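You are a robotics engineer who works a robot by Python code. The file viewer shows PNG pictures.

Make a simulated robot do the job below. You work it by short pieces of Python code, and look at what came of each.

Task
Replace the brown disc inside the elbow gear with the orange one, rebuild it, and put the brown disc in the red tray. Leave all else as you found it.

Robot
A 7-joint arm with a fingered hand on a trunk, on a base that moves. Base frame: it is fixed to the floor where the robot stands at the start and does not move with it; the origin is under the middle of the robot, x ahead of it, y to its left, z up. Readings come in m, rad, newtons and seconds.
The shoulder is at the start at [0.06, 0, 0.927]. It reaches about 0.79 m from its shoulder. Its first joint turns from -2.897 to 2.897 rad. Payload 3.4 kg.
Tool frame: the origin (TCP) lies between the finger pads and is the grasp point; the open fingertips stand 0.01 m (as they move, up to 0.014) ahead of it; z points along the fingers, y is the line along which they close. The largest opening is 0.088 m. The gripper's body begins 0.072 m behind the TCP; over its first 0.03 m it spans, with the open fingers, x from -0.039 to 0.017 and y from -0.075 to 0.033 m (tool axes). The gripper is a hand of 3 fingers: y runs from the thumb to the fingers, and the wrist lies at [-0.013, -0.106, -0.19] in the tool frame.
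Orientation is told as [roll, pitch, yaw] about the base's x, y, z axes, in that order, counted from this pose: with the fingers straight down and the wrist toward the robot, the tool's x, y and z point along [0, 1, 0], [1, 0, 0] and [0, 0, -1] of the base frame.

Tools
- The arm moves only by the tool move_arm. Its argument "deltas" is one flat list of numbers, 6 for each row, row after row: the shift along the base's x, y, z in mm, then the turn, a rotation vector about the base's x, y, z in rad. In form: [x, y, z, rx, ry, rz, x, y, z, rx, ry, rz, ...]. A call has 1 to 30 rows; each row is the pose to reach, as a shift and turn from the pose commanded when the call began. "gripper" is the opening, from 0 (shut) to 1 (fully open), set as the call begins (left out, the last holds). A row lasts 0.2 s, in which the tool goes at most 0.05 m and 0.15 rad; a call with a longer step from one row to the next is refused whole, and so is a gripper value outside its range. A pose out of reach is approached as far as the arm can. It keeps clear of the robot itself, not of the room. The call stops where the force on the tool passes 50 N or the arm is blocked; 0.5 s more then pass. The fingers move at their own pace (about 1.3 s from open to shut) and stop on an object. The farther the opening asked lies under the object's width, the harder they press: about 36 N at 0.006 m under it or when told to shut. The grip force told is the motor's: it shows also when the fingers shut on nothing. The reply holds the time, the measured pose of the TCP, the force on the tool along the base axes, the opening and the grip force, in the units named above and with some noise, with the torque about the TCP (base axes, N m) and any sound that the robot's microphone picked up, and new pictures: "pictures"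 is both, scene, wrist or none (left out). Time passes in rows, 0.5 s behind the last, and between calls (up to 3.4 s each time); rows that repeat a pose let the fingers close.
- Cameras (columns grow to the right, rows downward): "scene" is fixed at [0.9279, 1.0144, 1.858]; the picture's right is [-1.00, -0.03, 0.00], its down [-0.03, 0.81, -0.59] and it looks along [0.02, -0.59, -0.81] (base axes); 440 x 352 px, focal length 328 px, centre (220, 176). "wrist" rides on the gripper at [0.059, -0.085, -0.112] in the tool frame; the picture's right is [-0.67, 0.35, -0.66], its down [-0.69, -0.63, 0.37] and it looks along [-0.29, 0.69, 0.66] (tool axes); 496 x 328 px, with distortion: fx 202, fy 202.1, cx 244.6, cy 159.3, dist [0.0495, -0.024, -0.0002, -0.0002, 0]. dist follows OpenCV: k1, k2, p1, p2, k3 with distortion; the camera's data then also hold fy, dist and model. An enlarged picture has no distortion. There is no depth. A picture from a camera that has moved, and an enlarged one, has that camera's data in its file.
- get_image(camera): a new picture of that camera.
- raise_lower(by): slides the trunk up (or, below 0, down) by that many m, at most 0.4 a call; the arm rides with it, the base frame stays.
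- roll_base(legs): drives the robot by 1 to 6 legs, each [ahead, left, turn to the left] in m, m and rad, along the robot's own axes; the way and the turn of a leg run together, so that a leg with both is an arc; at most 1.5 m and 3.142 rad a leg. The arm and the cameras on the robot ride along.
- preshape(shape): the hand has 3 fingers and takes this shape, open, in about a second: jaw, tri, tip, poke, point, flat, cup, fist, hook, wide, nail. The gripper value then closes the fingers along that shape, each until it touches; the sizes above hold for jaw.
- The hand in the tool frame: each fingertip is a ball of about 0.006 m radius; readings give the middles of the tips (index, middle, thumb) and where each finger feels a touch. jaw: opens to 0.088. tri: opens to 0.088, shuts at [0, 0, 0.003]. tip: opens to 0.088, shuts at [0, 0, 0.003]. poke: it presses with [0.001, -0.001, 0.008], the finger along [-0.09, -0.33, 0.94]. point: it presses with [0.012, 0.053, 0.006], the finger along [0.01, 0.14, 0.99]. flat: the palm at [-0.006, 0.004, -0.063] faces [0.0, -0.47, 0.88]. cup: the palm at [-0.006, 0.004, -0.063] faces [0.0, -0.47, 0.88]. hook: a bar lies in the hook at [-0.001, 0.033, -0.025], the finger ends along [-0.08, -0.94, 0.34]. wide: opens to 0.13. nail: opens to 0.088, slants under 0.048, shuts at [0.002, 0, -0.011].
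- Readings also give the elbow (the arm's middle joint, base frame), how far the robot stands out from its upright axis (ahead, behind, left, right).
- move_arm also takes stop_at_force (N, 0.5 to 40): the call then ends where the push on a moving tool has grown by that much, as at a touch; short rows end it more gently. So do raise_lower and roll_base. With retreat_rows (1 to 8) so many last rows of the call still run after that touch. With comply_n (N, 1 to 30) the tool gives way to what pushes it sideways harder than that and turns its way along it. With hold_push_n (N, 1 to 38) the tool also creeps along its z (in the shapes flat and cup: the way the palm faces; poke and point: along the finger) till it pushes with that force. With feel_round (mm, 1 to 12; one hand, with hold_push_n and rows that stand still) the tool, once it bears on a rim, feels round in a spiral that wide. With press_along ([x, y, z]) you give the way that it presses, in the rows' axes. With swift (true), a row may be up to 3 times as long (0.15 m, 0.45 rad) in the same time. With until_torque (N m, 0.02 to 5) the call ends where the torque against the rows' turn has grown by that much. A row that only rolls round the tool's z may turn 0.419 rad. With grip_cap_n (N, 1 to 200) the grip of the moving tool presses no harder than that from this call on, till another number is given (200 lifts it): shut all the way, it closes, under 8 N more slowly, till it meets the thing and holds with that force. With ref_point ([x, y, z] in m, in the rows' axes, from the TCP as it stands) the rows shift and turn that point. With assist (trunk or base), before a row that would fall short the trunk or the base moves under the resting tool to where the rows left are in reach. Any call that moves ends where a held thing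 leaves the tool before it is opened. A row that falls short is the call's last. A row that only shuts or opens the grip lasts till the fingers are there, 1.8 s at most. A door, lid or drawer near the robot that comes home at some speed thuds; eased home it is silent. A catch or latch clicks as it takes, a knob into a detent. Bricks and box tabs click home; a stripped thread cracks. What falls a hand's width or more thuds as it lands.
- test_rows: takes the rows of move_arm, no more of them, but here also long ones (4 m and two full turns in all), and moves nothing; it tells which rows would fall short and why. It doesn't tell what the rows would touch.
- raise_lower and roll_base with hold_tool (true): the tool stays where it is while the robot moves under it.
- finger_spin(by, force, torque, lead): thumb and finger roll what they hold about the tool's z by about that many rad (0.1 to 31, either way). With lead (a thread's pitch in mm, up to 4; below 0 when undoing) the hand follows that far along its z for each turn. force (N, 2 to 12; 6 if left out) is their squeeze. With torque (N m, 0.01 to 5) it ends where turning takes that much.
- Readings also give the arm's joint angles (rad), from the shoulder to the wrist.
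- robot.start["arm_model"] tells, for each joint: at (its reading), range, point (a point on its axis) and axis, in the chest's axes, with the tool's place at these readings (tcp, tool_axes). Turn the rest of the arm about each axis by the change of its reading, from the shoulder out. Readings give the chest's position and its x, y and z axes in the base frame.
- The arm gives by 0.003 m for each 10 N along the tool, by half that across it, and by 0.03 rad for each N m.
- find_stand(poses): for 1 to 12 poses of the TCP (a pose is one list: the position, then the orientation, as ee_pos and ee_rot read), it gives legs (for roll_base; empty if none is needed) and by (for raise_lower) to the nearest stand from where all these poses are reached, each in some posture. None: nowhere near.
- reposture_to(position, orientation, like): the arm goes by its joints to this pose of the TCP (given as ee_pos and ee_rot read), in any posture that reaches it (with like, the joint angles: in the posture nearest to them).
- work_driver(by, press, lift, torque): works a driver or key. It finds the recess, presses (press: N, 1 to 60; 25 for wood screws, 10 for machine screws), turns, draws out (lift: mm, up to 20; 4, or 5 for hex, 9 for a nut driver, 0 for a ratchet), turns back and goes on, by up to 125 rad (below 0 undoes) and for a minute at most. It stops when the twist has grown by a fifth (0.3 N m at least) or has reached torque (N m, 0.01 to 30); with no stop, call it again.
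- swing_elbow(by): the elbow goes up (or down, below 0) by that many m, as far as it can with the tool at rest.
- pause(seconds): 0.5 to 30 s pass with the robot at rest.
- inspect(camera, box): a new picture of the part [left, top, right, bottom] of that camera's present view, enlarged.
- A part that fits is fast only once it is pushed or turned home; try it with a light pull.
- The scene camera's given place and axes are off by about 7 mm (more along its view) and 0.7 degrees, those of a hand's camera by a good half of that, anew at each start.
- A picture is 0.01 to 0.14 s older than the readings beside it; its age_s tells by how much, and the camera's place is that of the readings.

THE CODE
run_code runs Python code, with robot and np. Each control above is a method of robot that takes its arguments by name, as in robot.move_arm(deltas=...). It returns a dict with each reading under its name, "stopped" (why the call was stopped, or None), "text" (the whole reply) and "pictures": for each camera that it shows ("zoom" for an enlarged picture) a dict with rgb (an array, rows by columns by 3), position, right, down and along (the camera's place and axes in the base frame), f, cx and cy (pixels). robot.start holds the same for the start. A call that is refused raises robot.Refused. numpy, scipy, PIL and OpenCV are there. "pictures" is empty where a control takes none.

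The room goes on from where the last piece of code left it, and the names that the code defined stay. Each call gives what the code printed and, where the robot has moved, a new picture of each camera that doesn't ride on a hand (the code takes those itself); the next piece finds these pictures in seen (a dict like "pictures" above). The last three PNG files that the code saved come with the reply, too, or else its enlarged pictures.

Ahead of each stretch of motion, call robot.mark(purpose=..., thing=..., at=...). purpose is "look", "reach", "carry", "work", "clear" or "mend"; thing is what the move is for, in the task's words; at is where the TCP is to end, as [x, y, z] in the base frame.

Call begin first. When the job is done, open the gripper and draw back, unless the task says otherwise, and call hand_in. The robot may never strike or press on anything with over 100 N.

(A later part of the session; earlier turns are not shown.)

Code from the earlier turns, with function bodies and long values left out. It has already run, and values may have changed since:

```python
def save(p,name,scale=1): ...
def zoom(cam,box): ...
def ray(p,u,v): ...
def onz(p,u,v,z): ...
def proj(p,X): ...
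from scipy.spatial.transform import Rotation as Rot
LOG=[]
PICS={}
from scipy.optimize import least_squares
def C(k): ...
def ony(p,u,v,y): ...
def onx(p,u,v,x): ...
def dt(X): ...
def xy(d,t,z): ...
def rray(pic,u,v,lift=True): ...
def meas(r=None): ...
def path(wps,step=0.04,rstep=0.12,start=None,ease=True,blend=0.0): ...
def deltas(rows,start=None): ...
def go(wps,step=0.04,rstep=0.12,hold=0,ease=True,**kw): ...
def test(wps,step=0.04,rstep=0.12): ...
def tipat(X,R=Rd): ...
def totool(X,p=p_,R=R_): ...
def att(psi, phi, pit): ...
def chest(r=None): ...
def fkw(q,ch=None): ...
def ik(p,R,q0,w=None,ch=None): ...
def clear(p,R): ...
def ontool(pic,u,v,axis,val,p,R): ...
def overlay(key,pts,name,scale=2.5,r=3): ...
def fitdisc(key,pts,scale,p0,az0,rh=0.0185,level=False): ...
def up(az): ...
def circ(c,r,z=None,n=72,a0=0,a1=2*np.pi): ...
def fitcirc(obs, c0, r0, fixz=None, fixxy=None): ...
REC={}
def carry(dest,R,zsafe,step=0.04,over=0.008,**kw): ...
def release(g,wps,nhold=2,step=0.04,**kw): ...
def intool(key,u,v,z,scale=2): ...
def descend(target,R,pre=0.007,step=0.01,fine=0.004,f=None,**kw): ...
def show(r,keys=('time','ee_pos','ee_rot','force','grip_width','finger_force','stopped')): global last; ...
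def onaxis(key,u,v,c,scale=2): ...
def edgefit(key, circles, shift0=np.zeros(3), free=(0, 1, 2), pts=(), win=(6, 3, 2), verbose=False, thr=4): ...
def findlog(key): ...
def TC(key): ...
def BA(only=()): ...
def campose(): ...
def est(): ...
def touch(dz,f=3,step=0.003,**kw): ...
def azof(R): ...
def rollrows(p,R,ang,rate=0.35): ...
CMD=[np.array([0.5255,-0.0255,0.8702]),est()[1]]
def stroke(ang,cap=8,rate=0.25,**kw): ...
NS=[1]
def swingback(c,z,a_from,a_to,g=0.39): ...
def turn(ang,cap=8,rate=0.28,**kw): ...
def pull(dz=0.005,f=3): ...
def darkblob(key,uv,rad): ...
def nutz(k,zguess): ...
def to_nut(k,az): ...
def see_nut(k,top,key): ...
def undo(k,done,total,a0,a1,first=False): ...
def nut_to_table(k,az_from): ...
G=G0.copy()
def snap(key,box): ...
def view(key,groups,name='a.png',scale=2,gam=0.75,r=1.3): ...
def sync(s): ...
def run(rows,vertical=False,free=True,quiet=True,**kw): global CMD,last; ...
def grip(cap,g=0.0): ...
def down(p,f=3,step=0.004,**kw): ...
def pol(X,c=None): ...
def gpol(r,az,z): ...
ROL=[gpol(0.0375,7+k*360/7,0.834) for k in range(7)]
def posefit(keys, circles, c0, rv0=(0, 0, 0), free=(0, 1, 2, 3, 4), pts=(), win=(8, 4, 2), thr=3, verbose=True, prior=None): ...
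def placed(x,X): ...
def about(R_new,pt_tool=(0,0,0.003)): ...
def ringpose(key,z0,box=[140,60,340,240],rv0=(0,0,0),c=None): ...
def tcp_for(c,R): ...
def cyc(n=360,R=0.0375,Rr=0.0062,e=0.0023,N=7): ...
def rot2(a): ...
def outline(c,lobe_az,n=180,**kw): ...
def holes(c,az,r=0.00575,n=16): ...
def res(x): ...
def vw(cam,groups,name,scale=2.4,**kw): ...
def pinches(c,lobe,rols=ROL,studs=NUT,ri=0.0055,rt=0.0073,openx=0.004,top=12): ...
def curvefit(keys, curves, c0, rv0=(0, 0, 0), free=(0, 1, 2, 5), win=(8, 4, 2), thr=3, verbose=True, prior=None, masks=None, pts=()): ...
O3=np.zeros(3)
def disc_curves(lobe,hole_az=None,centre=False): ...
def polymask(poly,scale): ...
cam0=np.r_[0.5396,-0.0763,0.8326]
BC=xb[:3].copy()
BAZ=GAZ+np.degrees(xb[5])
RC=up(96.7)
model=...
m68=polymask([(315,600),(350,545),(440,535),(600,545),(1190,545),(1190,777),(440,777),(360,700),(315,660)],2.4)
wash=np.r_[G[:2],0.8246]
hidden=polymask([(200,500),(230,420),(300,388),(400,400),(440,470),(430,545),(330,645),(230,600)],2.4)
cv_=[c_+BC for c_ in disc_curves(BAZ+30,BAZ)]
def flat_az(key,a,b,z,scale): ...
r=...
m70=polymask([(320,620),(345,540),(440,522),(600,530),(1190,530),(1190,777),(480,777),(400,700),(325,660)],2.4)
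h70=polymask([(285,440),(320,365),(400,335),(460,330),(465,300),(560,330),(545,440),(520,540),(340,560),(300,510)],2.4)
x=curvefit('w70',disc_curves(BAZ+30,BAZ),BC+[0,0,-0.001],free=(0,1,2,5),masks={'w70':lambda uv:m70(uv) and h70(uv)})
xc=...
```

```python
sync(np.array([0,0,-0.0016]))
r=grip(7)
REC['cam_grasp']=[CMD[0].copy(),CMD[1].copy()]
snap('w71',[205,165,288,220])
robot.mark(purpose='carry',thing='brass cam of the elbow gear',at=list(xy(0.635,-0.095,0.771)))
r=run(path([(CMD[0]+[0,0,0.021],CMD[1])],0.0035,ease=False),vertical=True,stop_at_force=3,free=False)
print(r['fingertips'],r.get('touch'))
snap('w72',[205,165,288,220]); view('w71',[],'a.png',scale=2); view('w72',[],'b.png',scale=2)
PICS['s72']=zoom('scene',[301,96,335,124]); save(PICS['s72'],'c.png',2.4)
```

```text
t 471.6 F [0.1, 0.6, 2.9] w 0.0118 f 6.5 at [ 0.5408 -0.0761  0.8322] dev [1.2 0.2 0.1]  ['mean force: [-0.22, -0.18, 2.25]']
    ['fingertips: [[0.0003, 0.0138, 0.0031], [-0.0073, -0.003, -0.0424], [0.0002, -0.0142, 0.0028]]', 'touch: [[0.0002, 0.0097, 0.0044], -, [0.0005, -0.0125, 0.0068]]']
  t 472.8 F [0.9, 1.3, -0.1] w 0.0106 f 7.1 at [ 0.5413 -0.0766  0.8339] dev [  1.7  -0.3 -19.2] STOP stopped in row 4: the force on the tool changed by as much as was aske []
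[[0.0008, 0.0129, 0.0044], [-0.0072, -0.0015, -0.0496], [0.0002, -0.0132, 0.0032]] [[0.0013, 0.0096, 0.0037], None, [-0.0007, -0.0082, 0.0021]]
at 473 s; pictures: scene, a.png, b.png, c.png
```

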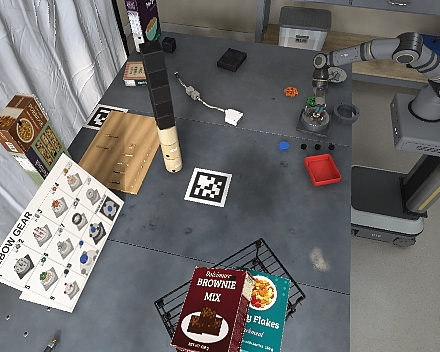

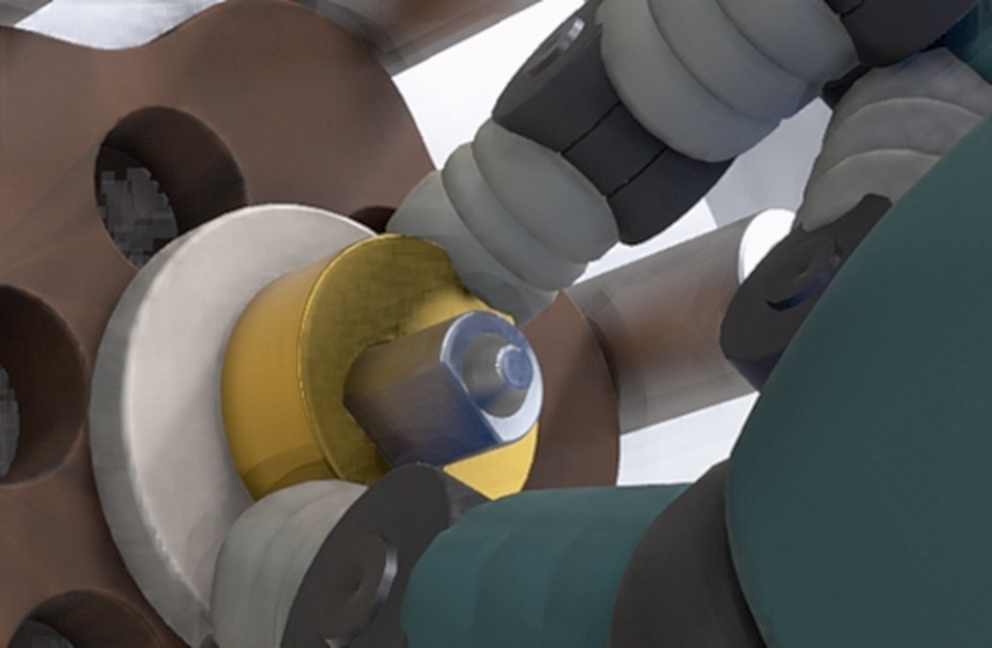

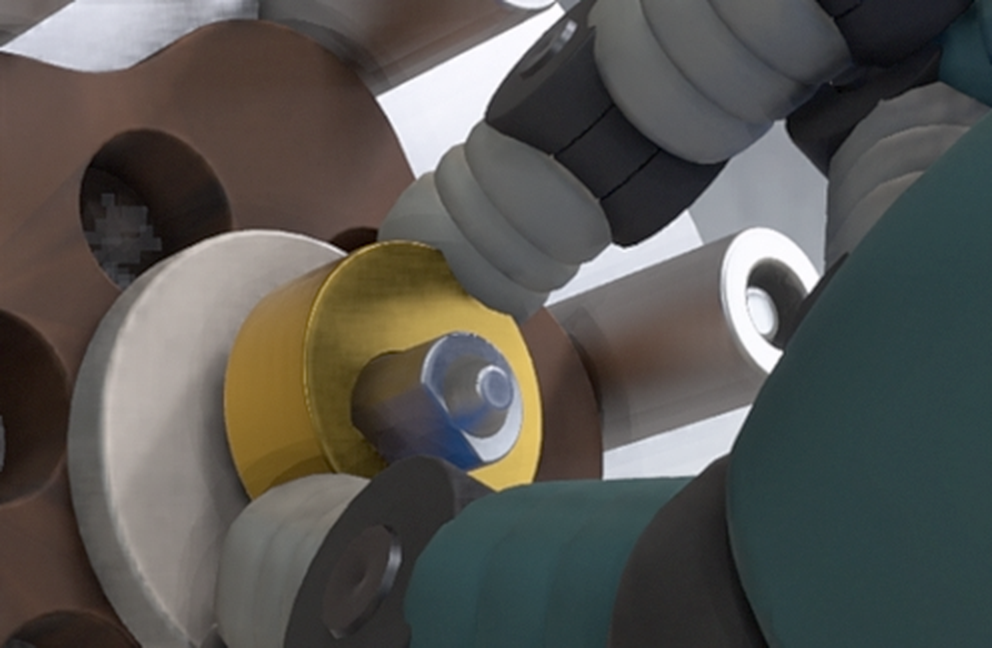

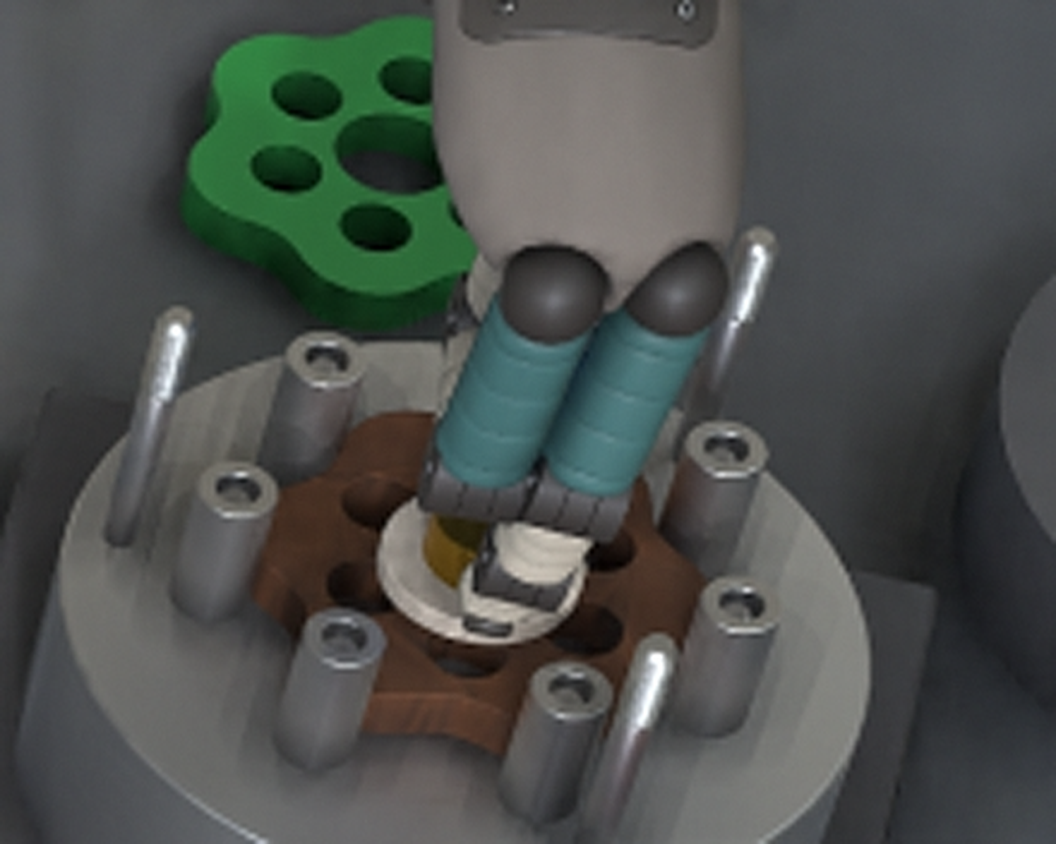

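```python
r=run(path([(CMD[0]+[0,0,0.019],CMD[1])],0.004,ease=False),vertical=True,stop_at_force=4,free=False)
print(r['fingertips'],r.get('touch'))
snap('w73',[205,165,288,220]); view('w73',[],'a.png',scale=2)
snap('w74',[170,130,330,250]); view('w74',model,'b.png',scale=2,r=1)
```

```text
t 474.3 F [0.8, -0.7, 0.0] w 0.0105 f 7.2 at [ 0.5409 -0.0773  0.8521] dev [ 1.3 -1.  -0.8]  []
[[0.0008, 0.0129, 0.0044], [-0.0072, -0.0015, -0.0496], [0.0002, -0.0132, 0.0032]] [[0.0011, 0.01, 0.0041], None, [-0.0003, -0.009, 0.0032]]
at 474 s; pictures: scene, a.png, b.png
```

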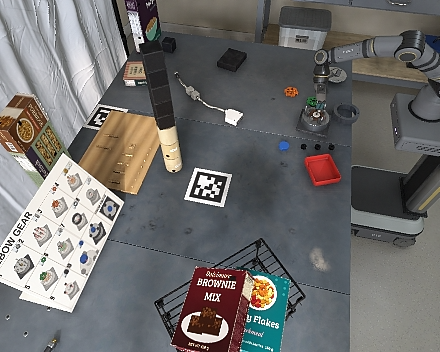

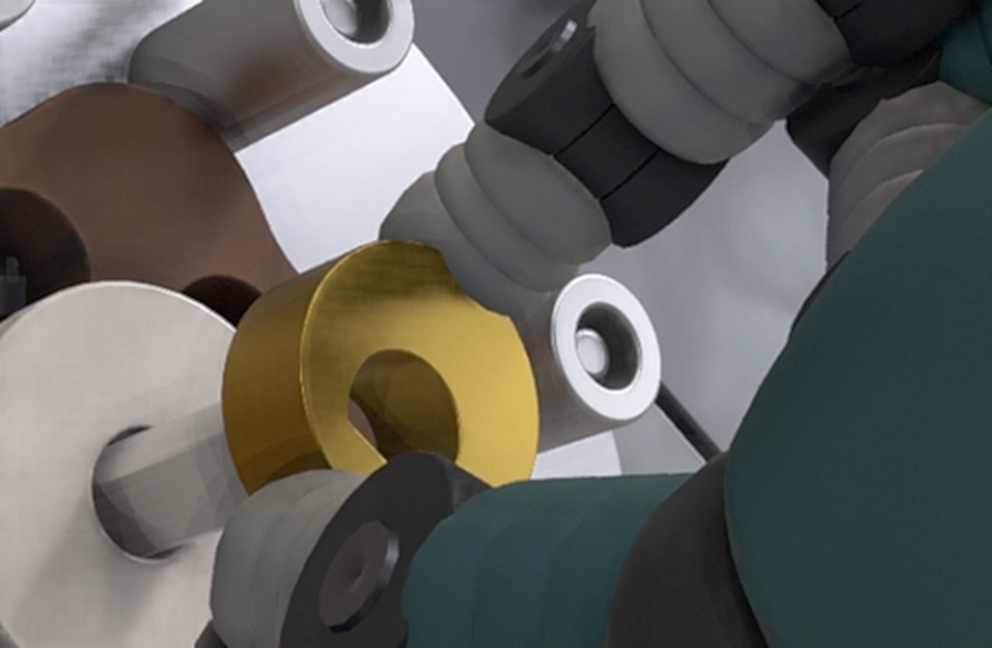

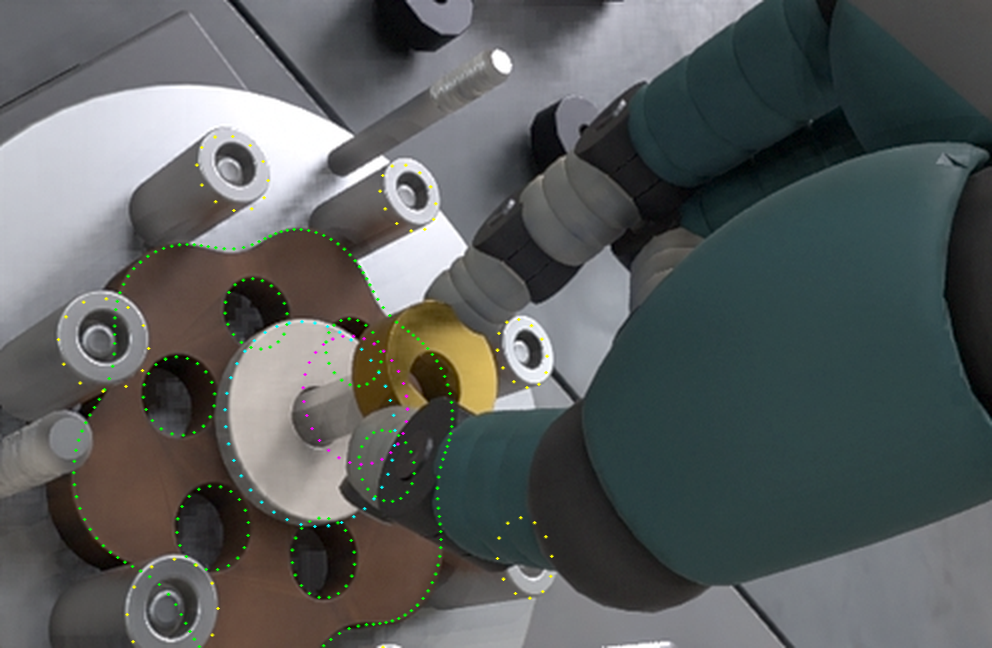

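```python
dest=xy(0.635,-0.095,0.7705)
r=carry(dest,RC,0.876,step=0.035,over=0.007)
r=touch(0.010,f=2,step=0.003,free=False)
REC['cam_table']=[CMD[0].copy(),CMD[1].copy()]
print(r['fingertips'],r.get('touch'))
snap('w75',[205,165,288,220]); view('w75',[],'a.png',scale=2)
```

```text
t 476.0 F [-0.2, -0.4, -0.1] w 0.0105 f 7.2 at [ 0.5982 -0.1999  0.8701] dev [-5.7 18.2 92.6]  []
  t 477.2 F [0.5, 0.1, -0.4] w 0.0106 f 6.7 at [ 0.5973 -0.2015  0.8605] dev [-5.2 12.  69.9]  []
[[0.0008, 0.0129, 0.0044], [-0.0072, -0.0015, -0.0496], [0.0017, -0.013, 0.0029]] [[0.0012, 0.0101, 0.0041], None, [-0.0009, -0.0089, 0.0025]]
at 477 s; pictures: scene, a.png
```

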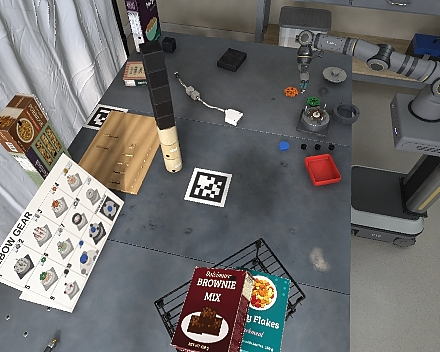

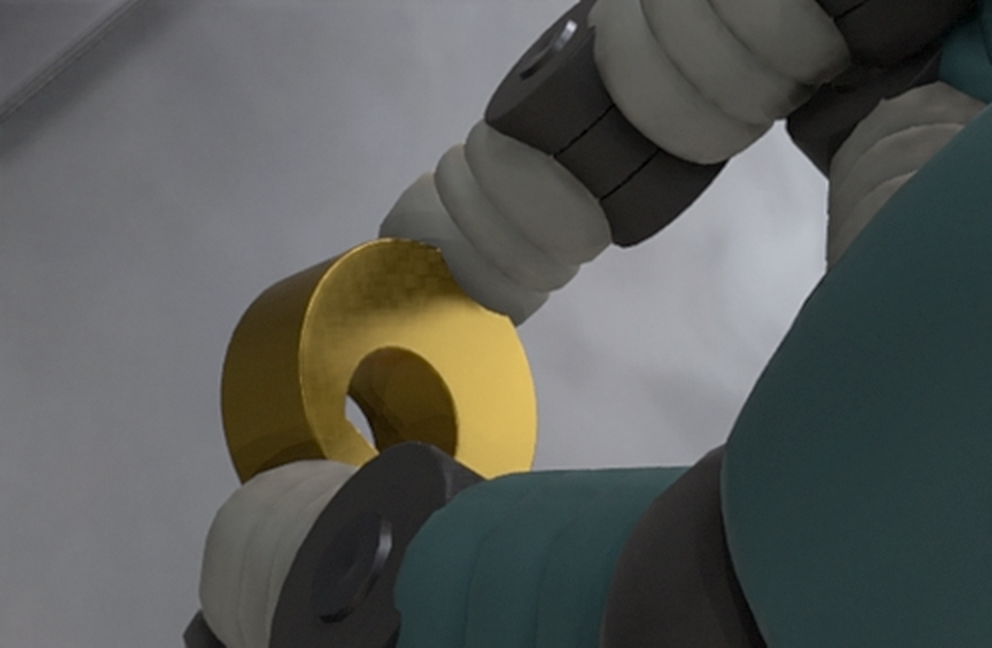

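```python
print(LOG[-2]['text'][-900:]); print(LOG[-1]['text'][-900:])
E=[est() for _ in range(6)]
CMD=[np.mean([e[0] for e in E],0),RC.copy()]; NS[0]=2
print(CMD[0],dt(CMD[0]),np.degrees(Rot.from_matrix(E[0][1]@RC.T).as_rotvec()))
for nm,d_,az in [('cam',xy(0.635,-0.095,0.768),96.7),('cam',xy(0.625,-0.085,0.768),96.7),('cam',xy(0.635,-0.095,0.768),66.7),('brown',xy(0.565,-0.23,0.768),96.7),('orange',xy(0.668,-0.172,0.768),96.7),('orange',xy(0.668,-0.172,0.768),60),('orange',xy(0.668,-0.172,0.768),25)]:
    print(nm,az,end=' '); rows=path([(d_,up(az))]); print(robot.test_rows(deltas=deltas(rows))['text'].split('fingertips')[0])
```

```text
time: 476.0
ee_pos: [0.597, -0.2002, 0.8699]
ee_rot: [0.004, 0.001, 1.489]
force: [-0.2, -0.4, -0.1]
torque: [-0.01, 0.01, 0.01]
grip_width: 0.0105
finger_force: 7.2
shape: tip
fingertips: [[0.0008, 0.0129, 0.0044], [-0.0072, -0.0015, -0.0496], [0.0017, -0.013, 0.0029]]
touch: [[0.001, 0.0098, 0.004], -, [0.0, -0.0093, 0.0032]]
joint angles: [0.202, 1.429, -0.504, 0.183, -2.037, -1.792, 1.239]
elbow: [0.3171, -0.1786, 1.0346]
out of reach, approached as far as the arm can: row 6 (row 6: the arm is stretched; short by 0.021 m and 0.0 rad)
joints allow a turn about the tool's z of: [0.0, 0.0]
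trunk travel left (down, up): [-0.503, 0.087]
robot x, y, heading: [0.0247, -0.0588, -0.19]
stands out: [0.661, 0.261, 0.27, 0.266]
chest position: [0.0231, -0.052, 1.028]
chest axes: [[0.9822, -0.1877, -0.0002], [0.1877, 0.9822, -0.0003], [0.0003, 0.0003, 1.0]]
stops so far: 1, the hardest at 76 N
time: 477.2
ee_pos: [0.5957, -0.2014, 0.8597]
ee_rot: [0.002, -0.001, 1.489]
force: [0.5, 0.1, -0.4]
torque: [0.01, -0.01, 0.0]
grip_width: 0.0106
finger_force: 6.7
shape: tip
fingertips: [[0.0008, 0.0129, 0.0044], [-0.0072, -0.0015, -0.0496], [0.0017, -0.013, 0.0029]]
touch: [[0.0012, 0.0101, 0.0041], -, [-0.0009, -0.0089, 0.0025]]
joint angles: [0.15, 1.346, -0.496, 0.396, -2.072, -1.728, 1.14]
elbow: [0.3232, -0.1669, 1.0594]
joints allow a turn about the tool's z of: [2.269, 0.0]
trunk travel left (down, up): [-0.503, 0.087]
robot x, y, heading: [0.0247, -0.0588, -0.19]
stands out: [0.662, 0.261, 0.269, 0.266]
chest position: [0.0232, -0.052, 1.0285]
chest axes: [[0.9822, -0.1877, -0.0002], [0.1877, 0.9822, -0.0003], [0.0003, 0.0003, 1.0]]
stops so far: 1, the hardest at 76 N
[ 0.5973 -0.2015  0.8605] [ 0.6253 -0.0801  0.8605] [ 0.0791  0.0959 -0.0709]
cam 96.7 would fall short: row 2, 3, 4 (row 2: the arm is stretched; short by 0.021 m and 0.0 rad; no clear posture reaches the last pose from here; it does with the base 0.1 m ahead and 0.0 to the left; it does with the tool turned by [-0.035, -0.524, 0.0] rad about the base axes; with assist the robot looks for a place from which the rows are in reach)

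cam 96.7 would fall short: row 3, 4 (row 3: the arm is stretched; short by 0.011 m and 0.0 rad; the last pose is in reach with the trunk moved by -0.05 m; with assist the robot looks for a place from which the rows are in reach)

cam 66.7 every row is in reach

brown 96.7 every row is in reach

orange 96.7 would fall short: row 1, 2, 3, 4, 5 (row 1: the arm is stretched; short by 0.014 m and 0.0 rad; no clear posture reaches the last pose from here; it does with the base 0.2 m ahead and 0.0 to the left; with assist the robot looks for a place from which the rows are in reach)

orange 60 would fall short: row 6, 7 (row 6: the arm is stretched; short by 0.024 m and 0.105 rad; no clear posture reaches the last pose from here; it does with the base 0.1 m ahead and 0.0 to the left; it does with the tool turned by [-0.175, -0.192, 0.0] rad about the base axes; with assist the robot looks for a place from which the rows are in reach)

orange 25 every row is in reach
at 477 s; pictures: scene
```

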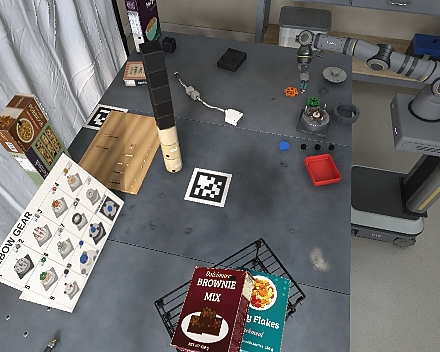

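```python
_run0=run
def run(rows,vertical=False,free=True,quiet=True,check=True,**kw):
    if check and len(rows)>1:
        t=robot.test_rows(deltas=deltas(rows))['text']
        if 'fall short' in t: raise RuntimeError(t.split('fingertips')[0])
    return _run0(rows,vertical=vertical,free=free,quiet=quiet,**kw)
RCT=up(61.7)
dest=xy(0.632,-0.092,0.7705)
robot.mark(purpose='carry',thing='brass cam of the elbow gear',at=list(dest))
r=go([(np.r_[dest[:2],0.80],RCT),(dest+[0,0,0.008],RCT)],step=0.03,rstep=0.14)
r=touch(0.012,f=2,step=0.003,free=False)
REC['cam_table']=[CMD[0].copy(),CMD[1].copy()]
print(r['fingertips'],r.get('touch'))
snap('w75',[205,165,288,220]); view('w75',[],'a.png',scale=2)
```

```text
t 479.1 F [-0.3, 0.7, 0.4] w 0.0106 f 6.6 at [ 0.6014 -0.2139  0.7773] dev [-0.2  0.7 -1.2]  []
  t 480.5 F [0.3, -0.6, -0.7] w 0.0106 f 7.0 at [ 0.6011 -0.2142  0.7713] dev [-0.4  0.1  5.2] STOP stopped in row 5: the force on the tool changed by as much as was aske []
[[0.0008, 0.0129, 0.0044], [-0.0072, -0.0015, -0.0496], [0.0017, -0.013, 0.0029]] [[0.0012, 0.01, 0.0045], None, [0.0003, -0.0094, 0.0025]]
at 480 s; pictures: scene, a.png
```

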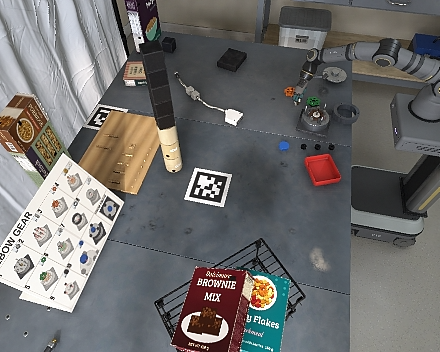

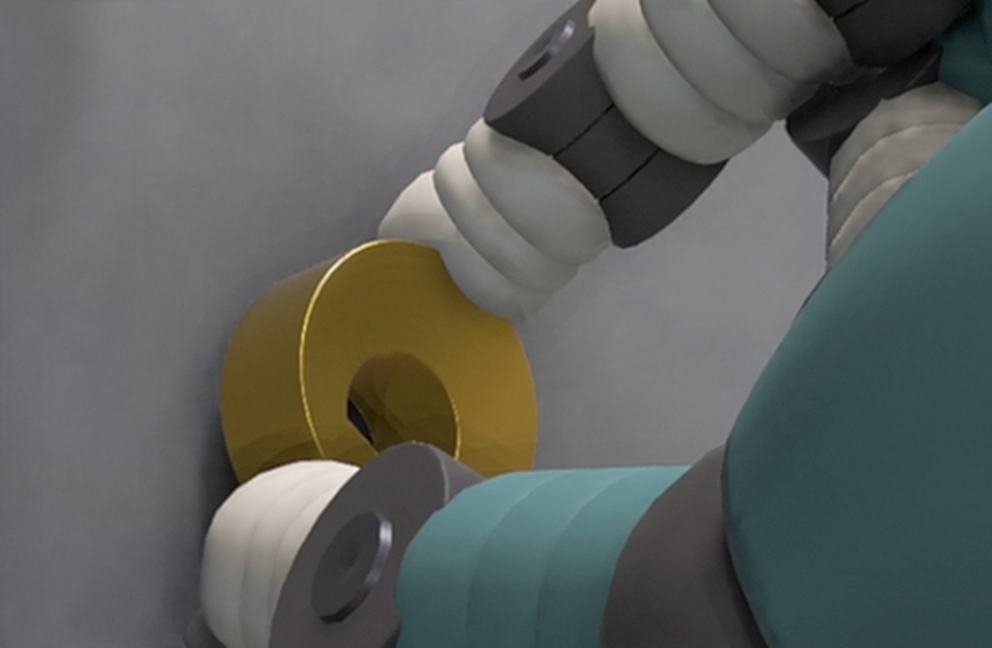

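```python
PB=pinches(BC,BAZ+30,top=8,openx=0.003)
uv=proj(C('s60'),np.array([0.622,-0.299,0.770]))[0]; print(uv)
PICS['s76']=zoom('scene',[int(uv[0]-14),int(uv[1]-11),int(uv[0]+14),int(uv[1]+11)])
best=None
for a in range(0,60,10):
    x=curvefit('s76',disc_curves(a+30,a,centre=True),np.array([0.622,-0.299,0.770]),free=(0,1,5),win=(14,8,4,2),verbose=True)
view('s76',[],'a.png',scale=2)
```

```text
sc -5.6 az -32.1 wedge 0 0 clr i 5.1 t 3.8 stud i 7.4 t 10.8 off -10.3 width 61.7 mid 0.5448 -0.0730 gaps 341 135
sc -5.6 az 147.9 wedge 0 0 clr i 4.8 t 3.4 stud i 12.9 t 4.9 off 10.3 width 61.7 mid 0.5448 -0.0730 gaps 135 340
sc -5.4 az 97.4 wedge 4 2 clr i 3.9 t 3.3 stud i 17.7 t 33.3 off 8.0 width 60.7 mid 0.5455 -0.0829 gaps 85 287
sc -5.1 az -83.8 wedge 2 7 clr i 4.2 t 3.1 stud i 34.3 t 15.8 off -8.2 width 60.9 mid 0.5461 -0.0829 gaps 287 84
sc -4.9 az 200.6 wedge -2 -8 clr i 4.0 t 3.1 stud i 27.2 t 21.6 off 8.9 width 61.1 mid 0.5348 -0.0715 gaps 190 32
sc -4.8 az 19.7 wedge -8 -3 clr i 4.2 t 3.1 stud i 23.4 t 26.0 off -8.8 width 61.0 mid 0.5348 -0.0718 gaps 32 190
sc -3.5 az 173.4 wedge 11 -19 clr i 3.9 t 3.0 stud i 33.0 t 1.8 off -5.1 width 65.6 mid 0.5364 -0.0836 gaps 184 343
sc -3.5 az -5.5 wedge -20 12 clr i 4.0 t 3.2 stud i 4.7 t 31.0 off 5.2 width 65.6 mid 0.5364 -0.0837 gaps 344 184
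[291.3342  91.2497]
['s76'] n 89 med 0.62 c [ 0.6225 -0.2977  0.77  ] dc mm [0.45 1.27 0.  ] rv deg [ 0.    0.   -3.73]
['s76'] n 187 med 0.55 c [ 0.6223 -0.2981  0.77  ] dc mm [0.32 0.94 0.  ] rv deg [ 0.    0.   14.84]
['s76'] n 180 med 0.56 c [ 0.6223 -0.2981  0.77  ] dc mm [0.32 0.93 0.  ] rv deg [0.   0.   4.87]
['s76'] n 184 med 0.54 c [ 0.6223 -0.2981  0.77  ] dc mm [0.29 0.9  0.  ] rv deg [ 0.    0.   -5.01]
['s76'] n 181 med 0.55 c [ 0.6223 -0.298   0.77  ] dc mm [0.29 0.98 0.  ] rv deg [  0.     0.   -15.19]
['s76'] n 86 med 0.54 c [ 0.6228 -0.2975  0.77  ] dc mm [0.76 1.45 0.  ] rv deg [0.   0.   0.83]
at 480 s; pictures: a.png
```

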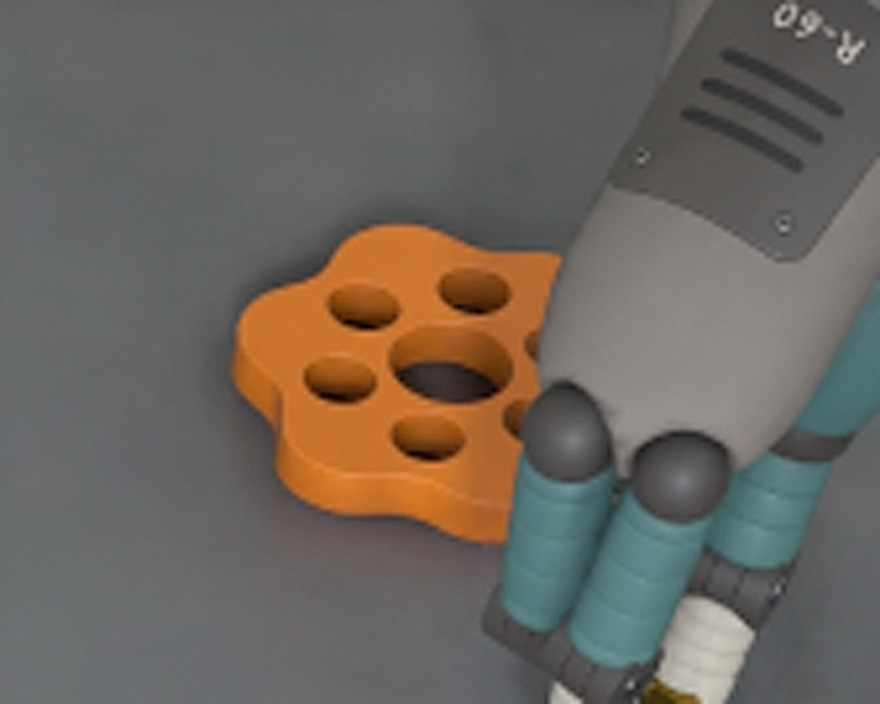

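```python
OC=np.array([0.6223,-0.2981,0.770]); OAZ=24.9
RB=up(19.2); MB=np.array([0.5348,-0.0718])+xy(-np.sin(np.radians(19)),np.cos(np.radians(19)),0)[:2]*0.0004
p0=CMD[0].copy()
robot.mark(purpose='clear',thing='brass cam of the elbow gear',at=list(p0+[0,0,0.03]))
r=release(0.32,[(p0+[0,0,0.03],CMD[1])],nhold=2,step=0.03)
robot.mark(purpose='reach',thing='brown disc',at=[*MB,0.822])
v=np.r_[MB,0]-p0; v[2]=0
r=go([(np.r_[(p0+v*0.1)[:2],0.85],up(55)),(np.r_[(p0+v*0.35)[:2],0.878],up(42)),(np.r_[(p0+v*0.88)[:2],0.878],RB),(np.r_[MB,0.862],RB)],step=0.035,gripper=0.77)
snap('w77',[160,110,350,270])
model=[placed(np.r_[BC,0,0,0],np.vstack(disc_curves(BAZ+30,BAZ))),circ(wash,0.015,n=40),np.vstack([circ(np.r_[r_[:2],0.834],0.0058,n=12) for r_ in ROL])]
view('w77',model,'a.png',scale=2.4,r=1)
PICS['s77']=zoom('scene',[298,92,338,124]); save(PICS['s77'],'b.png',2.4)
print(last['fingertips'],last['joint_angles'] if 'joint_angles' in last else '')
```

```text
t 482.9 F [0.5, -0.2, -0.4] w 0.0293 f 0.1 at [ 0.6013 -0.2145  0.8011] dev [-0.2 -0.2 -0.2]  []
  t 485.2 F [-0.3, -0.2, 0.3] w 0.0675 f 0.0 at [ 0.5334 -0.0696  0.8632] dev [-1.3  1.8  1.2]  []
[[0.0002, 0.0389, 0.0027], [-0.0068, -0.0024, -0.0404], [-0.0003, -0.0409, 0.0031]]
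at 485 s; pictures: scene, a.png, b.png
```

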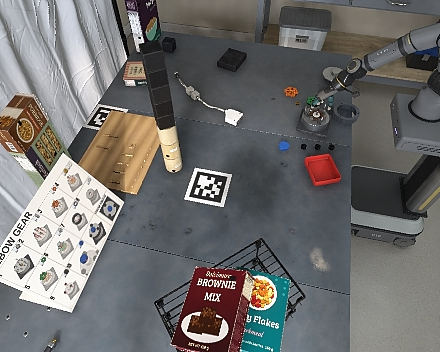

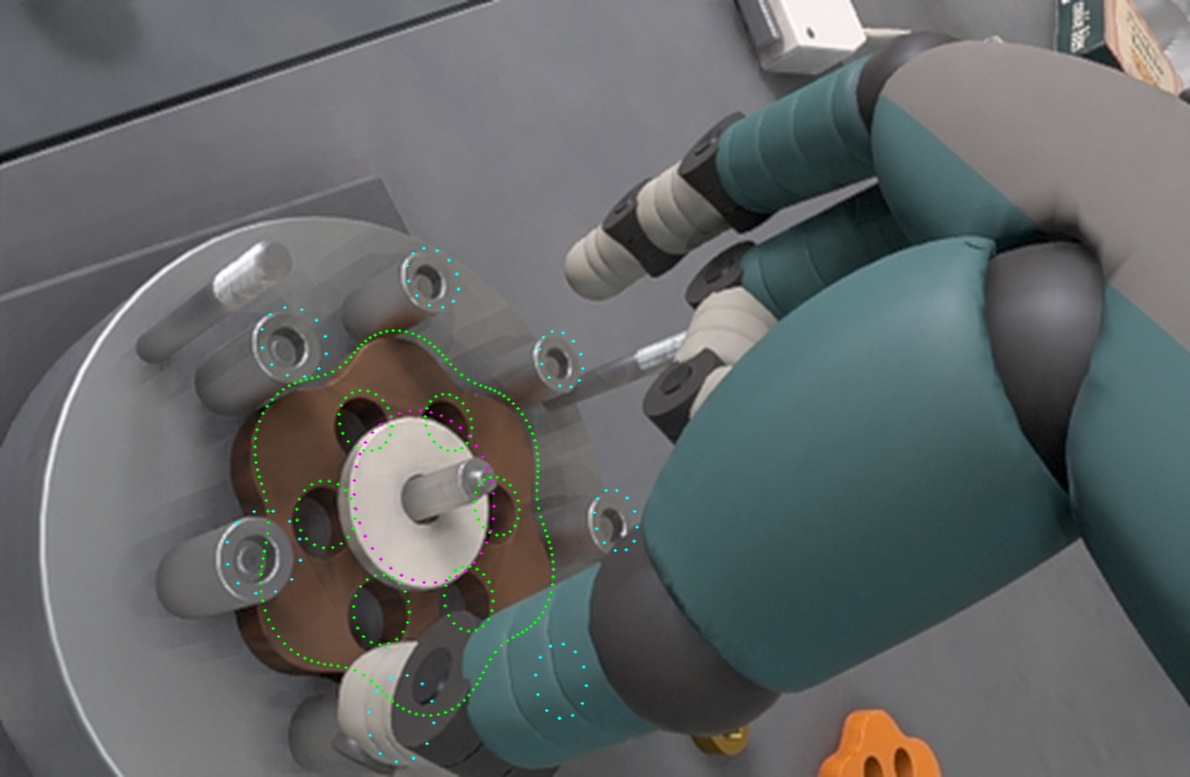

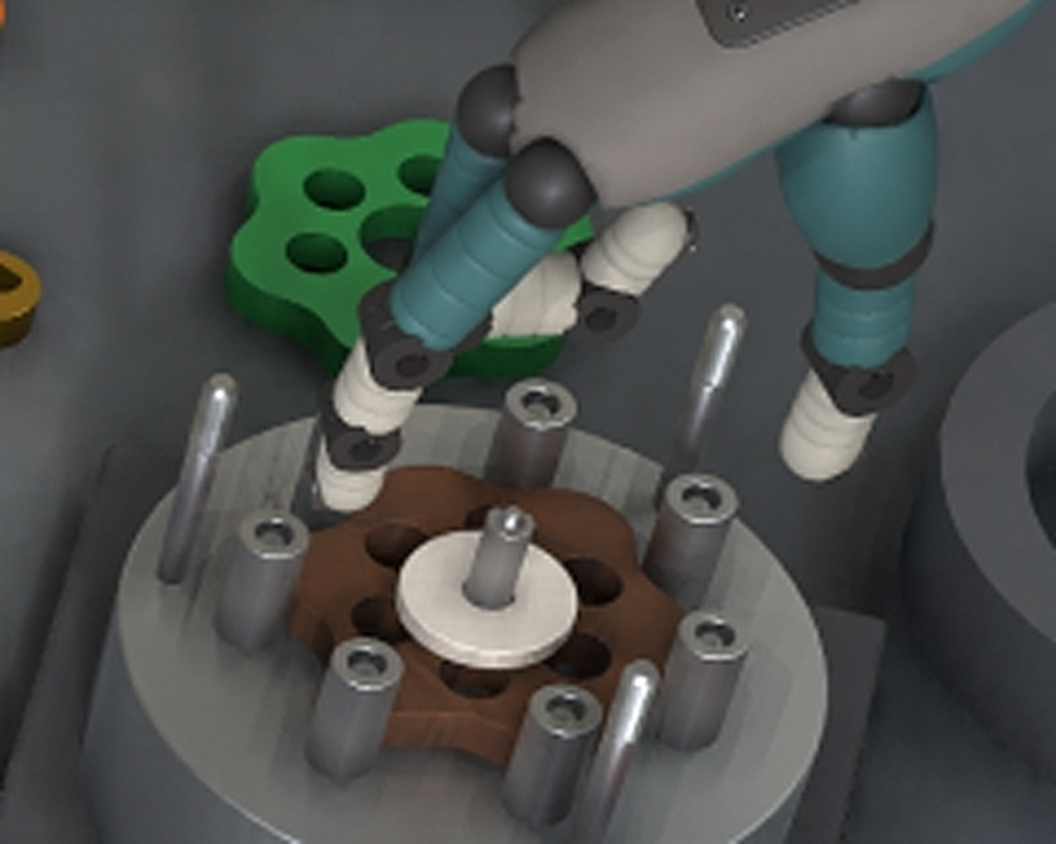

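```python
m77=polymask([(335,700),(370,645),(450,610),(595,560),(645,500),(1190,500),(1190,777),(335,777)],2.4)
h77=polymask([(338,500),(360,435),(410,412),(470,425),(500,470),(490,540),(450,590),(380,585),(345,545)],2.4)
x=curvefit('w77',disc_curves(BAZ+30,BAZ),BC,free=(0,1,2),masks={'w77':lambda uv:m77(uv) and h77(uv)})
xr=curvefit('w77',[circ(np.r_[r_[:2],0.834]-BC,0.0058,n=24) for r_ in [ROL[i] for i in (0,1,2,3,6)]],BC,free=(0,1,2),masks={'w77':m77})
def handshift(wkey,sw,target,skey,tipuv,scale=2.4):
    # the wrist fit gives the model's shift across its ray; the tips in the scene picture give the rest
    o=C(wkey)['position']; u=(target-o)/np.linalg.norm(target-o); tips=np.array(last['fingertips'])
    def res(s):
        e=s-sw; al=e@u; out=list((e-al*u)/0.0003)+[al/0.002]
        for i,uv in tipuv.items():
            X=CMD[0]-s+CMD[1]@tips[i]; oo,dd=ray(C(skey),uv[0]/scale,uv[1]/scale); out+=list(np.cross(X-oo,dd)/0.0008)
        return out
    f=least_squares(res,sw,x_scale=0.001); print('shift mm',(f.x*1000).round(2),f.fun.round(1)); return f.x
s_=handshift('w77',(x[:3]+xr[:3])/2-BC,BC,'s77',{0:(349,483),2:(816,444)})
print(CMD[0],CMD[0]-s_)
```

```text
['w77'] n 158 med 0.43 c [ 0.5365 -0.0811  0.8195] dc mm [-1.09 -0.62 -1.01] rv deg [0. 0. 0.]
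['w77'] n 92 med 0.38 c [ 0.5363 -0.0805  0.8198] dc mm [-1.38 -0.04 -0.68] rv deg [0. 0. 0.]
shift mm [ 0.11 -1.16 -2.75] [ 0.3 -0.2  0.3  1.2  0.5  0.5 -0.7  0.2  0.2 -0.3]
[ 0.5344 -0.071   0.8623] [ 0.5343 -0.0698  0.8651]
at 485 s; pictures: none, as the robot has not moved
```

```python
sync(s_)
r=run(path([(np.r_[MB,0.850],RB),(np.r_[MB,0.8205],RB)],0.005,ease=False),vertical=True,stop_at_force=2,free=False)
print(r['fingertips'],r.get('touch'))
snap('w78',[170,90,360,250]); view('w78',model,'a.png',scale=2.4,r=1)
PICS['s78']=zoom('scene',[298,92,338,124]); view('s78',[CMD[0]+np.array(r['fingertips'])[[0,2]]@CMD[1].T],'b.png',2.4)
```

```text
t 487.8 F [-0.3, -1.5, 1.5] w 0.0675 f 0.0 at [ 0.5363 -0.0734  0.8216] dev [ 1.6 -2.   1.1] STOP stopped in row 9: the force on the tool changed by as much as was aske []
[[0.0002, 0.0389, 0.0027], [-0.0076, -0.004, -0.0402], [-0.0003, -0.0409, 0.0031]] [None, [-0.0064, 0.0034, -0.0196], None]
at 488 s; pictures: scene, a.png, b.png
```

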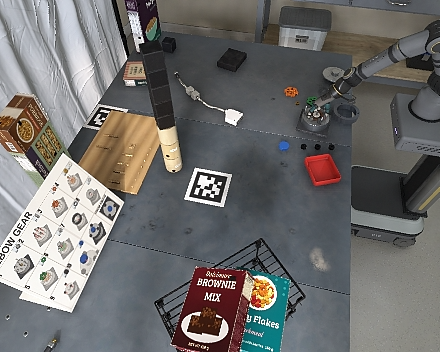

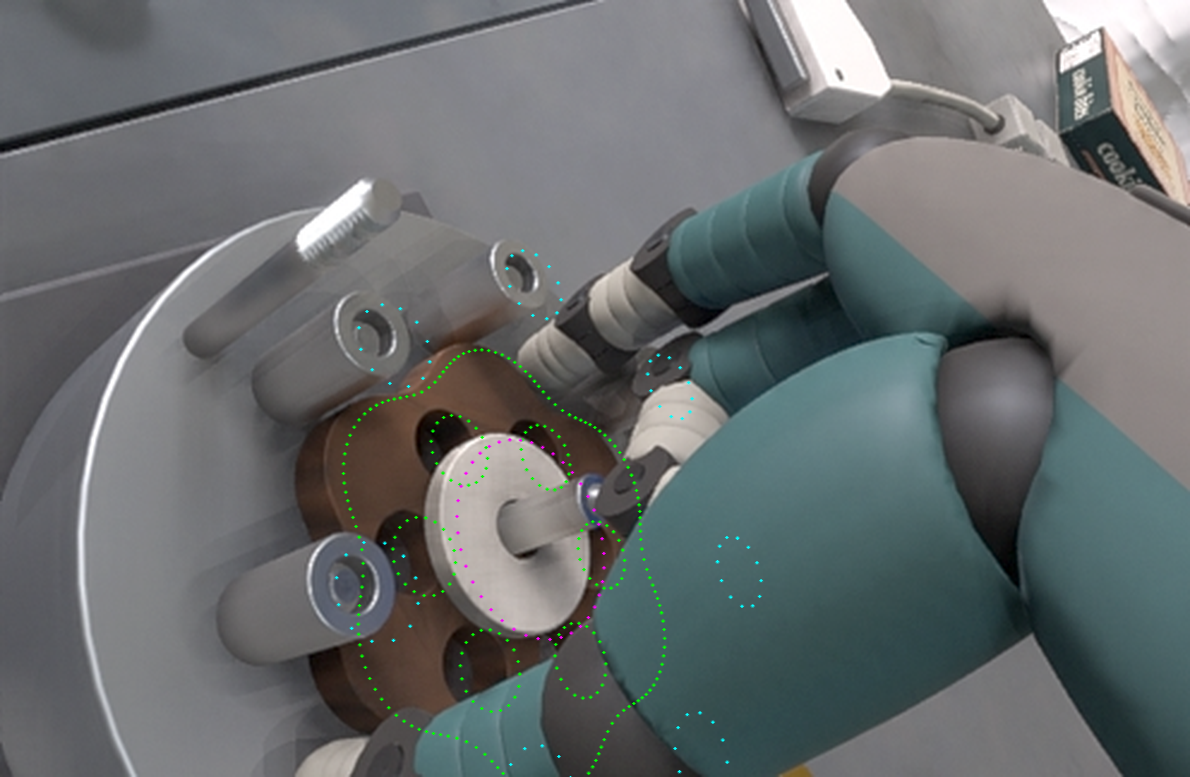

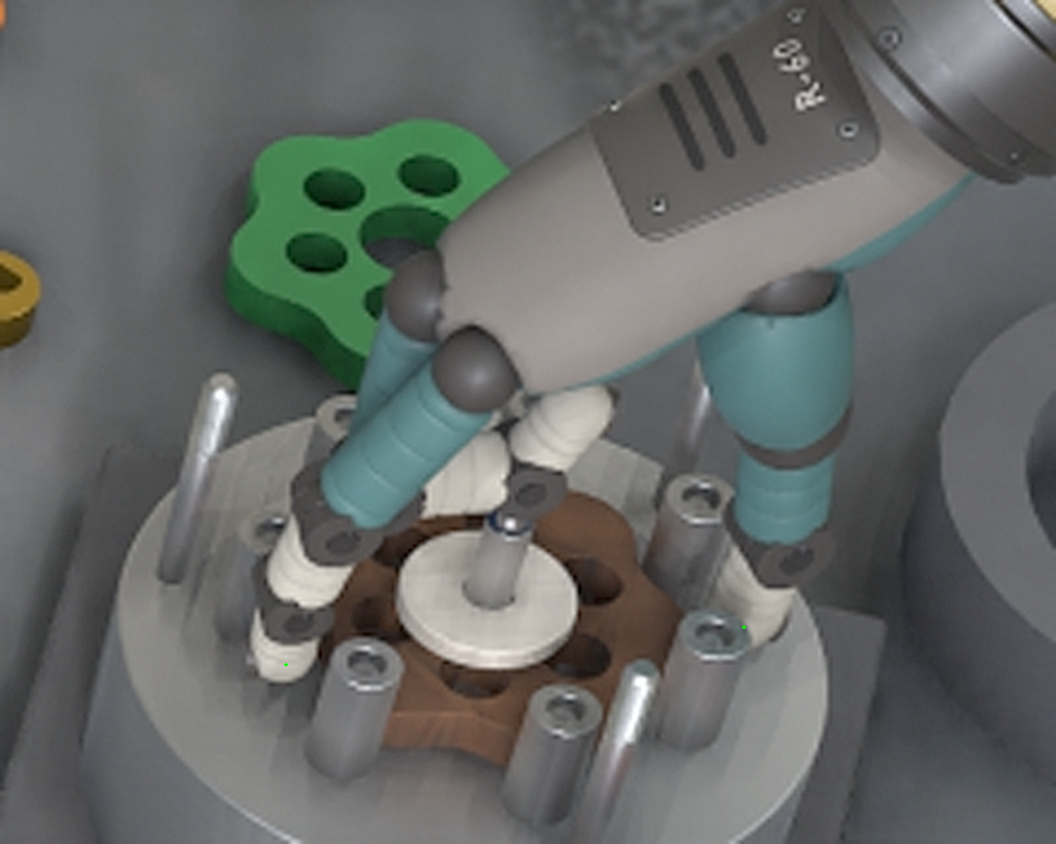

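```python
m78=polymask([(295,770),(400,705),(545,655),(595,600),(575,490),(610,470),(640,410),(1190,300),(1190,777)],2.4)
h78=polymask([(424,520),(445,450),(500,428),(560,460),(595,500),(590,600),(540,640),(470,625),(435,580)],2.4)
x=curvefit('w78',disc_curves(BAZ+30,BAZ),BC+[0,0.001,-0.002],free=(0,1,2),win=(12,6,3,2),masks={'w78':lambda uv:m78(uv) and h78(uv)})
xr=curvefit('w78',[circ(np.r_[r_[:2],0.834]-BC,0.0058,n=24) for r_ in [ROL[i] for i in (1,2,3)]],x[:3],free=(0,1,2),masks={'w78':m78})
xw=curvefit('w78',[circ(wash-BC,0.015,n=50)],x[:3],free=(0,1,2),masks={'w78':m78})
view('w78',[placed(x,np.vstack(disc_curves(BAZ+30,BAZ))),circ(wash+x[:3]-BC,0.015,n=40),np.vstack([circ(np.r_[r_[:2],0.834]+x[:3]-BC,0.0058,n=12) for r_ in ROL])],'a.png',scale=2.4,r=1)
print(CMD[0],np.mean([est()[0] for _ in range(5)],0),np.degrees(Rot.from_matrix(est()[1]@CMD[1].T).as_rotvec()))
s_=handshift('w78',x[:3]-BC,BC,'s78',{0:(283,655)})
```

```text
['w78'] n 102 med 0.37 c [ 0.5352 -0.0778  0.8213] dc mm [-2.45  1.7   2.83] rv deg [0. 0. 0.]
['w78'] n 53 med 0.47 c [ 0.5358 -0.0776  0.8205] dc mm [ 0.58  0.19 -0.81] rv deg [0. 0. 0.]
['w78'] n 41 med 0.24 c [ 0.5366 -0.078   0.8198] dc mm [ 1.44 -0.28 -1.54] rv deg [0. 0. 0.]
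[ 0.5347 -0.0714  0.8216] [ 0.5363 -0.0734  0.8216] [ 0.0404 -0.0892 -0.2277]
shift mm [-1.02  1.83 -0.75] [ 0.2 -0.1  0.2  1.2  0.3  0.4 -0.5]
at 488 s; pictures: a.png
```

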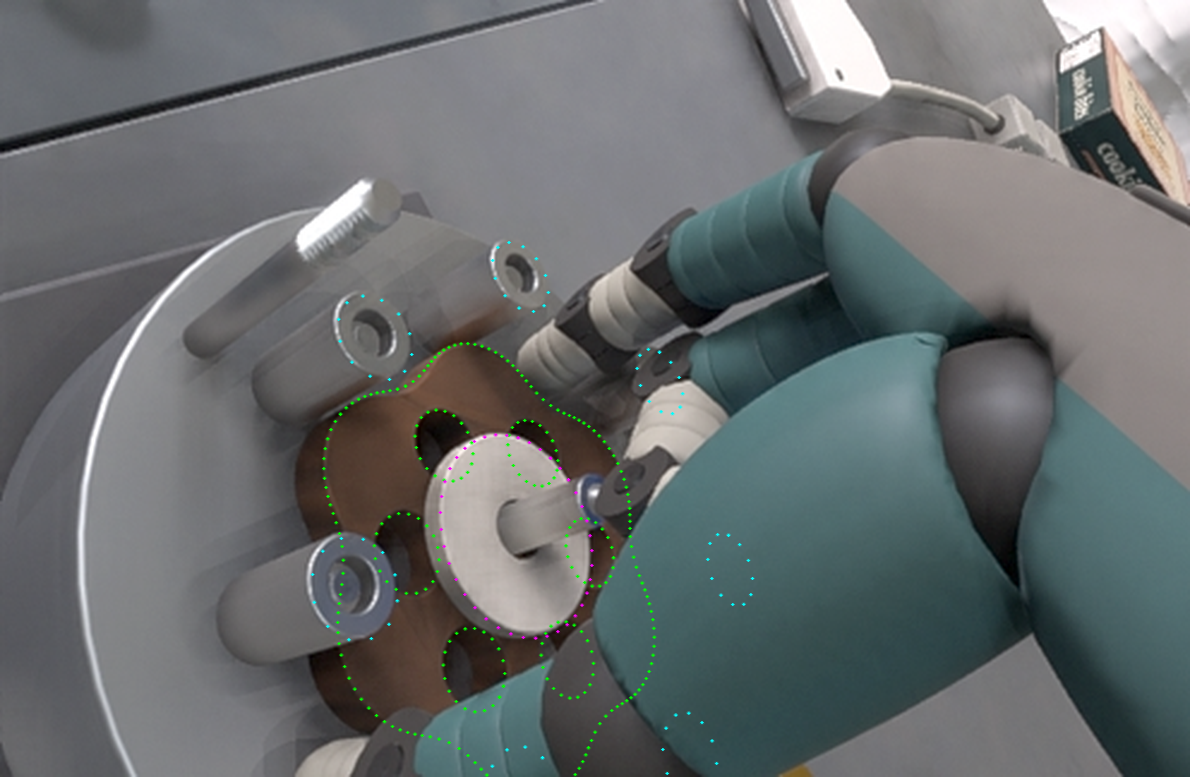

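```python
sync(np.array([-0.0014,0.0023,-0.0004]))
for sh in (0,0.0012):
  for y in (-0.0409,-0.0345,0.0389,0.034):
    X=CMD[0]+CMD[1]@[sh,y,0]; print(sh,y,pol(X),np.sort([np.linalg.norm((X-r_)[:2])*1000-5.8 for r_ in ROL])[:2].round(1))
```

```text
0 -0.0409 (np.float64(43.0), np.float64(192.1)) [ 9.6 16.3]
0 -0.0345 (np.float64(36.7), np.float64(190.9)) [ 8.3 13.2]
0 0.0389 (np.float64(37.5), np.float64(27.3)) [ 7.4 14.3]
0 0.034 (np.float64(32.6), np.float64(28.5)) [ 8.2 12.9]
0.0012 -0.0409 (np.float64(43.2), np.float64(190.6)) [10.7 15.3]
0.0012 -0.0345 (np.float64(36.9), np.float64(189.1)) [ 9.5 12.1]
0.0012 0.0389 (np.float64(37.6), np.float64(29.1)) [ 8.6 13.2]
0.0012 0.034 (np.float64(32.8), np.float64(30.6)) [ 9.3 11.7]
at 488 s; pictures: none, as the robot has not moved
```

```python
p1=CMD[0]+CMD[1]@[0.0012,0,0]
r=run([(p1,RB)]*4,gripper=0.0,grip_cap_n=10,free=False); print(r['fingertips'],r.get('touch'))
REC['brown_grasp']=[CMD[0].copy(),CMD[1].copy()]
snap('w79',[170,100,360,260])
robot.mark(purpose='carry',thing='brown disc',at=list(xy(0.555,-0.225,0.771)))
r=run(path([(CMD[0]+[0,0,0.033],CMD[1])],0.004,ease=False),vertical=True,stop_at_force=5,free=False)
print(r['fingertips'],r.get('touch'))
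snap('w80',[170,100,360,260]); view('w79',[],'a.png',scale=2); view('w80',[],'b.png',scale=2)
PICS['s80']=zoom('scene',[298,92,338,124]); save(PICS['s80'],'c.png',2.4)
```

```text
t 489.3 F [0.7, -0.1, -0.6] w 0.0549 f 10.4 at [ 0.5363 -0.073   0.8214] dev [ 0.3 -0.5 -0.6]  ['mean force: [0.75, -0.51, 0.09]']
[[-0.001, 0.0335, 0.0029], [-0.0082, -0.003, -0.0451], [-0.0004, -0.0342, 0.002]] [[-0.0004, 0.0297, 0.0026], None, [-0.0008, -0.0308, 0.0022]]
  t 490.5 F [2.9, 0.7, 3.0] w 0.0299 f 4.9 at [ 0.5354 -0.0714  0.8282] dev [ -0.6   1.1 -26.7] STOP stopped in row 4: the force on the tool changed by as much as was aske []
[[0.001, 0.0173, 0.0016], [-0.0075, -0.0018, -0.0489], [0.0014, -0.0163, 0.0015]] [[0.0, 0.0157, 0.0058], None, [-0.0012, -0.0114, 0.0051]]
at 491 s; pictures: scene, a.png, b.png, c.png
```

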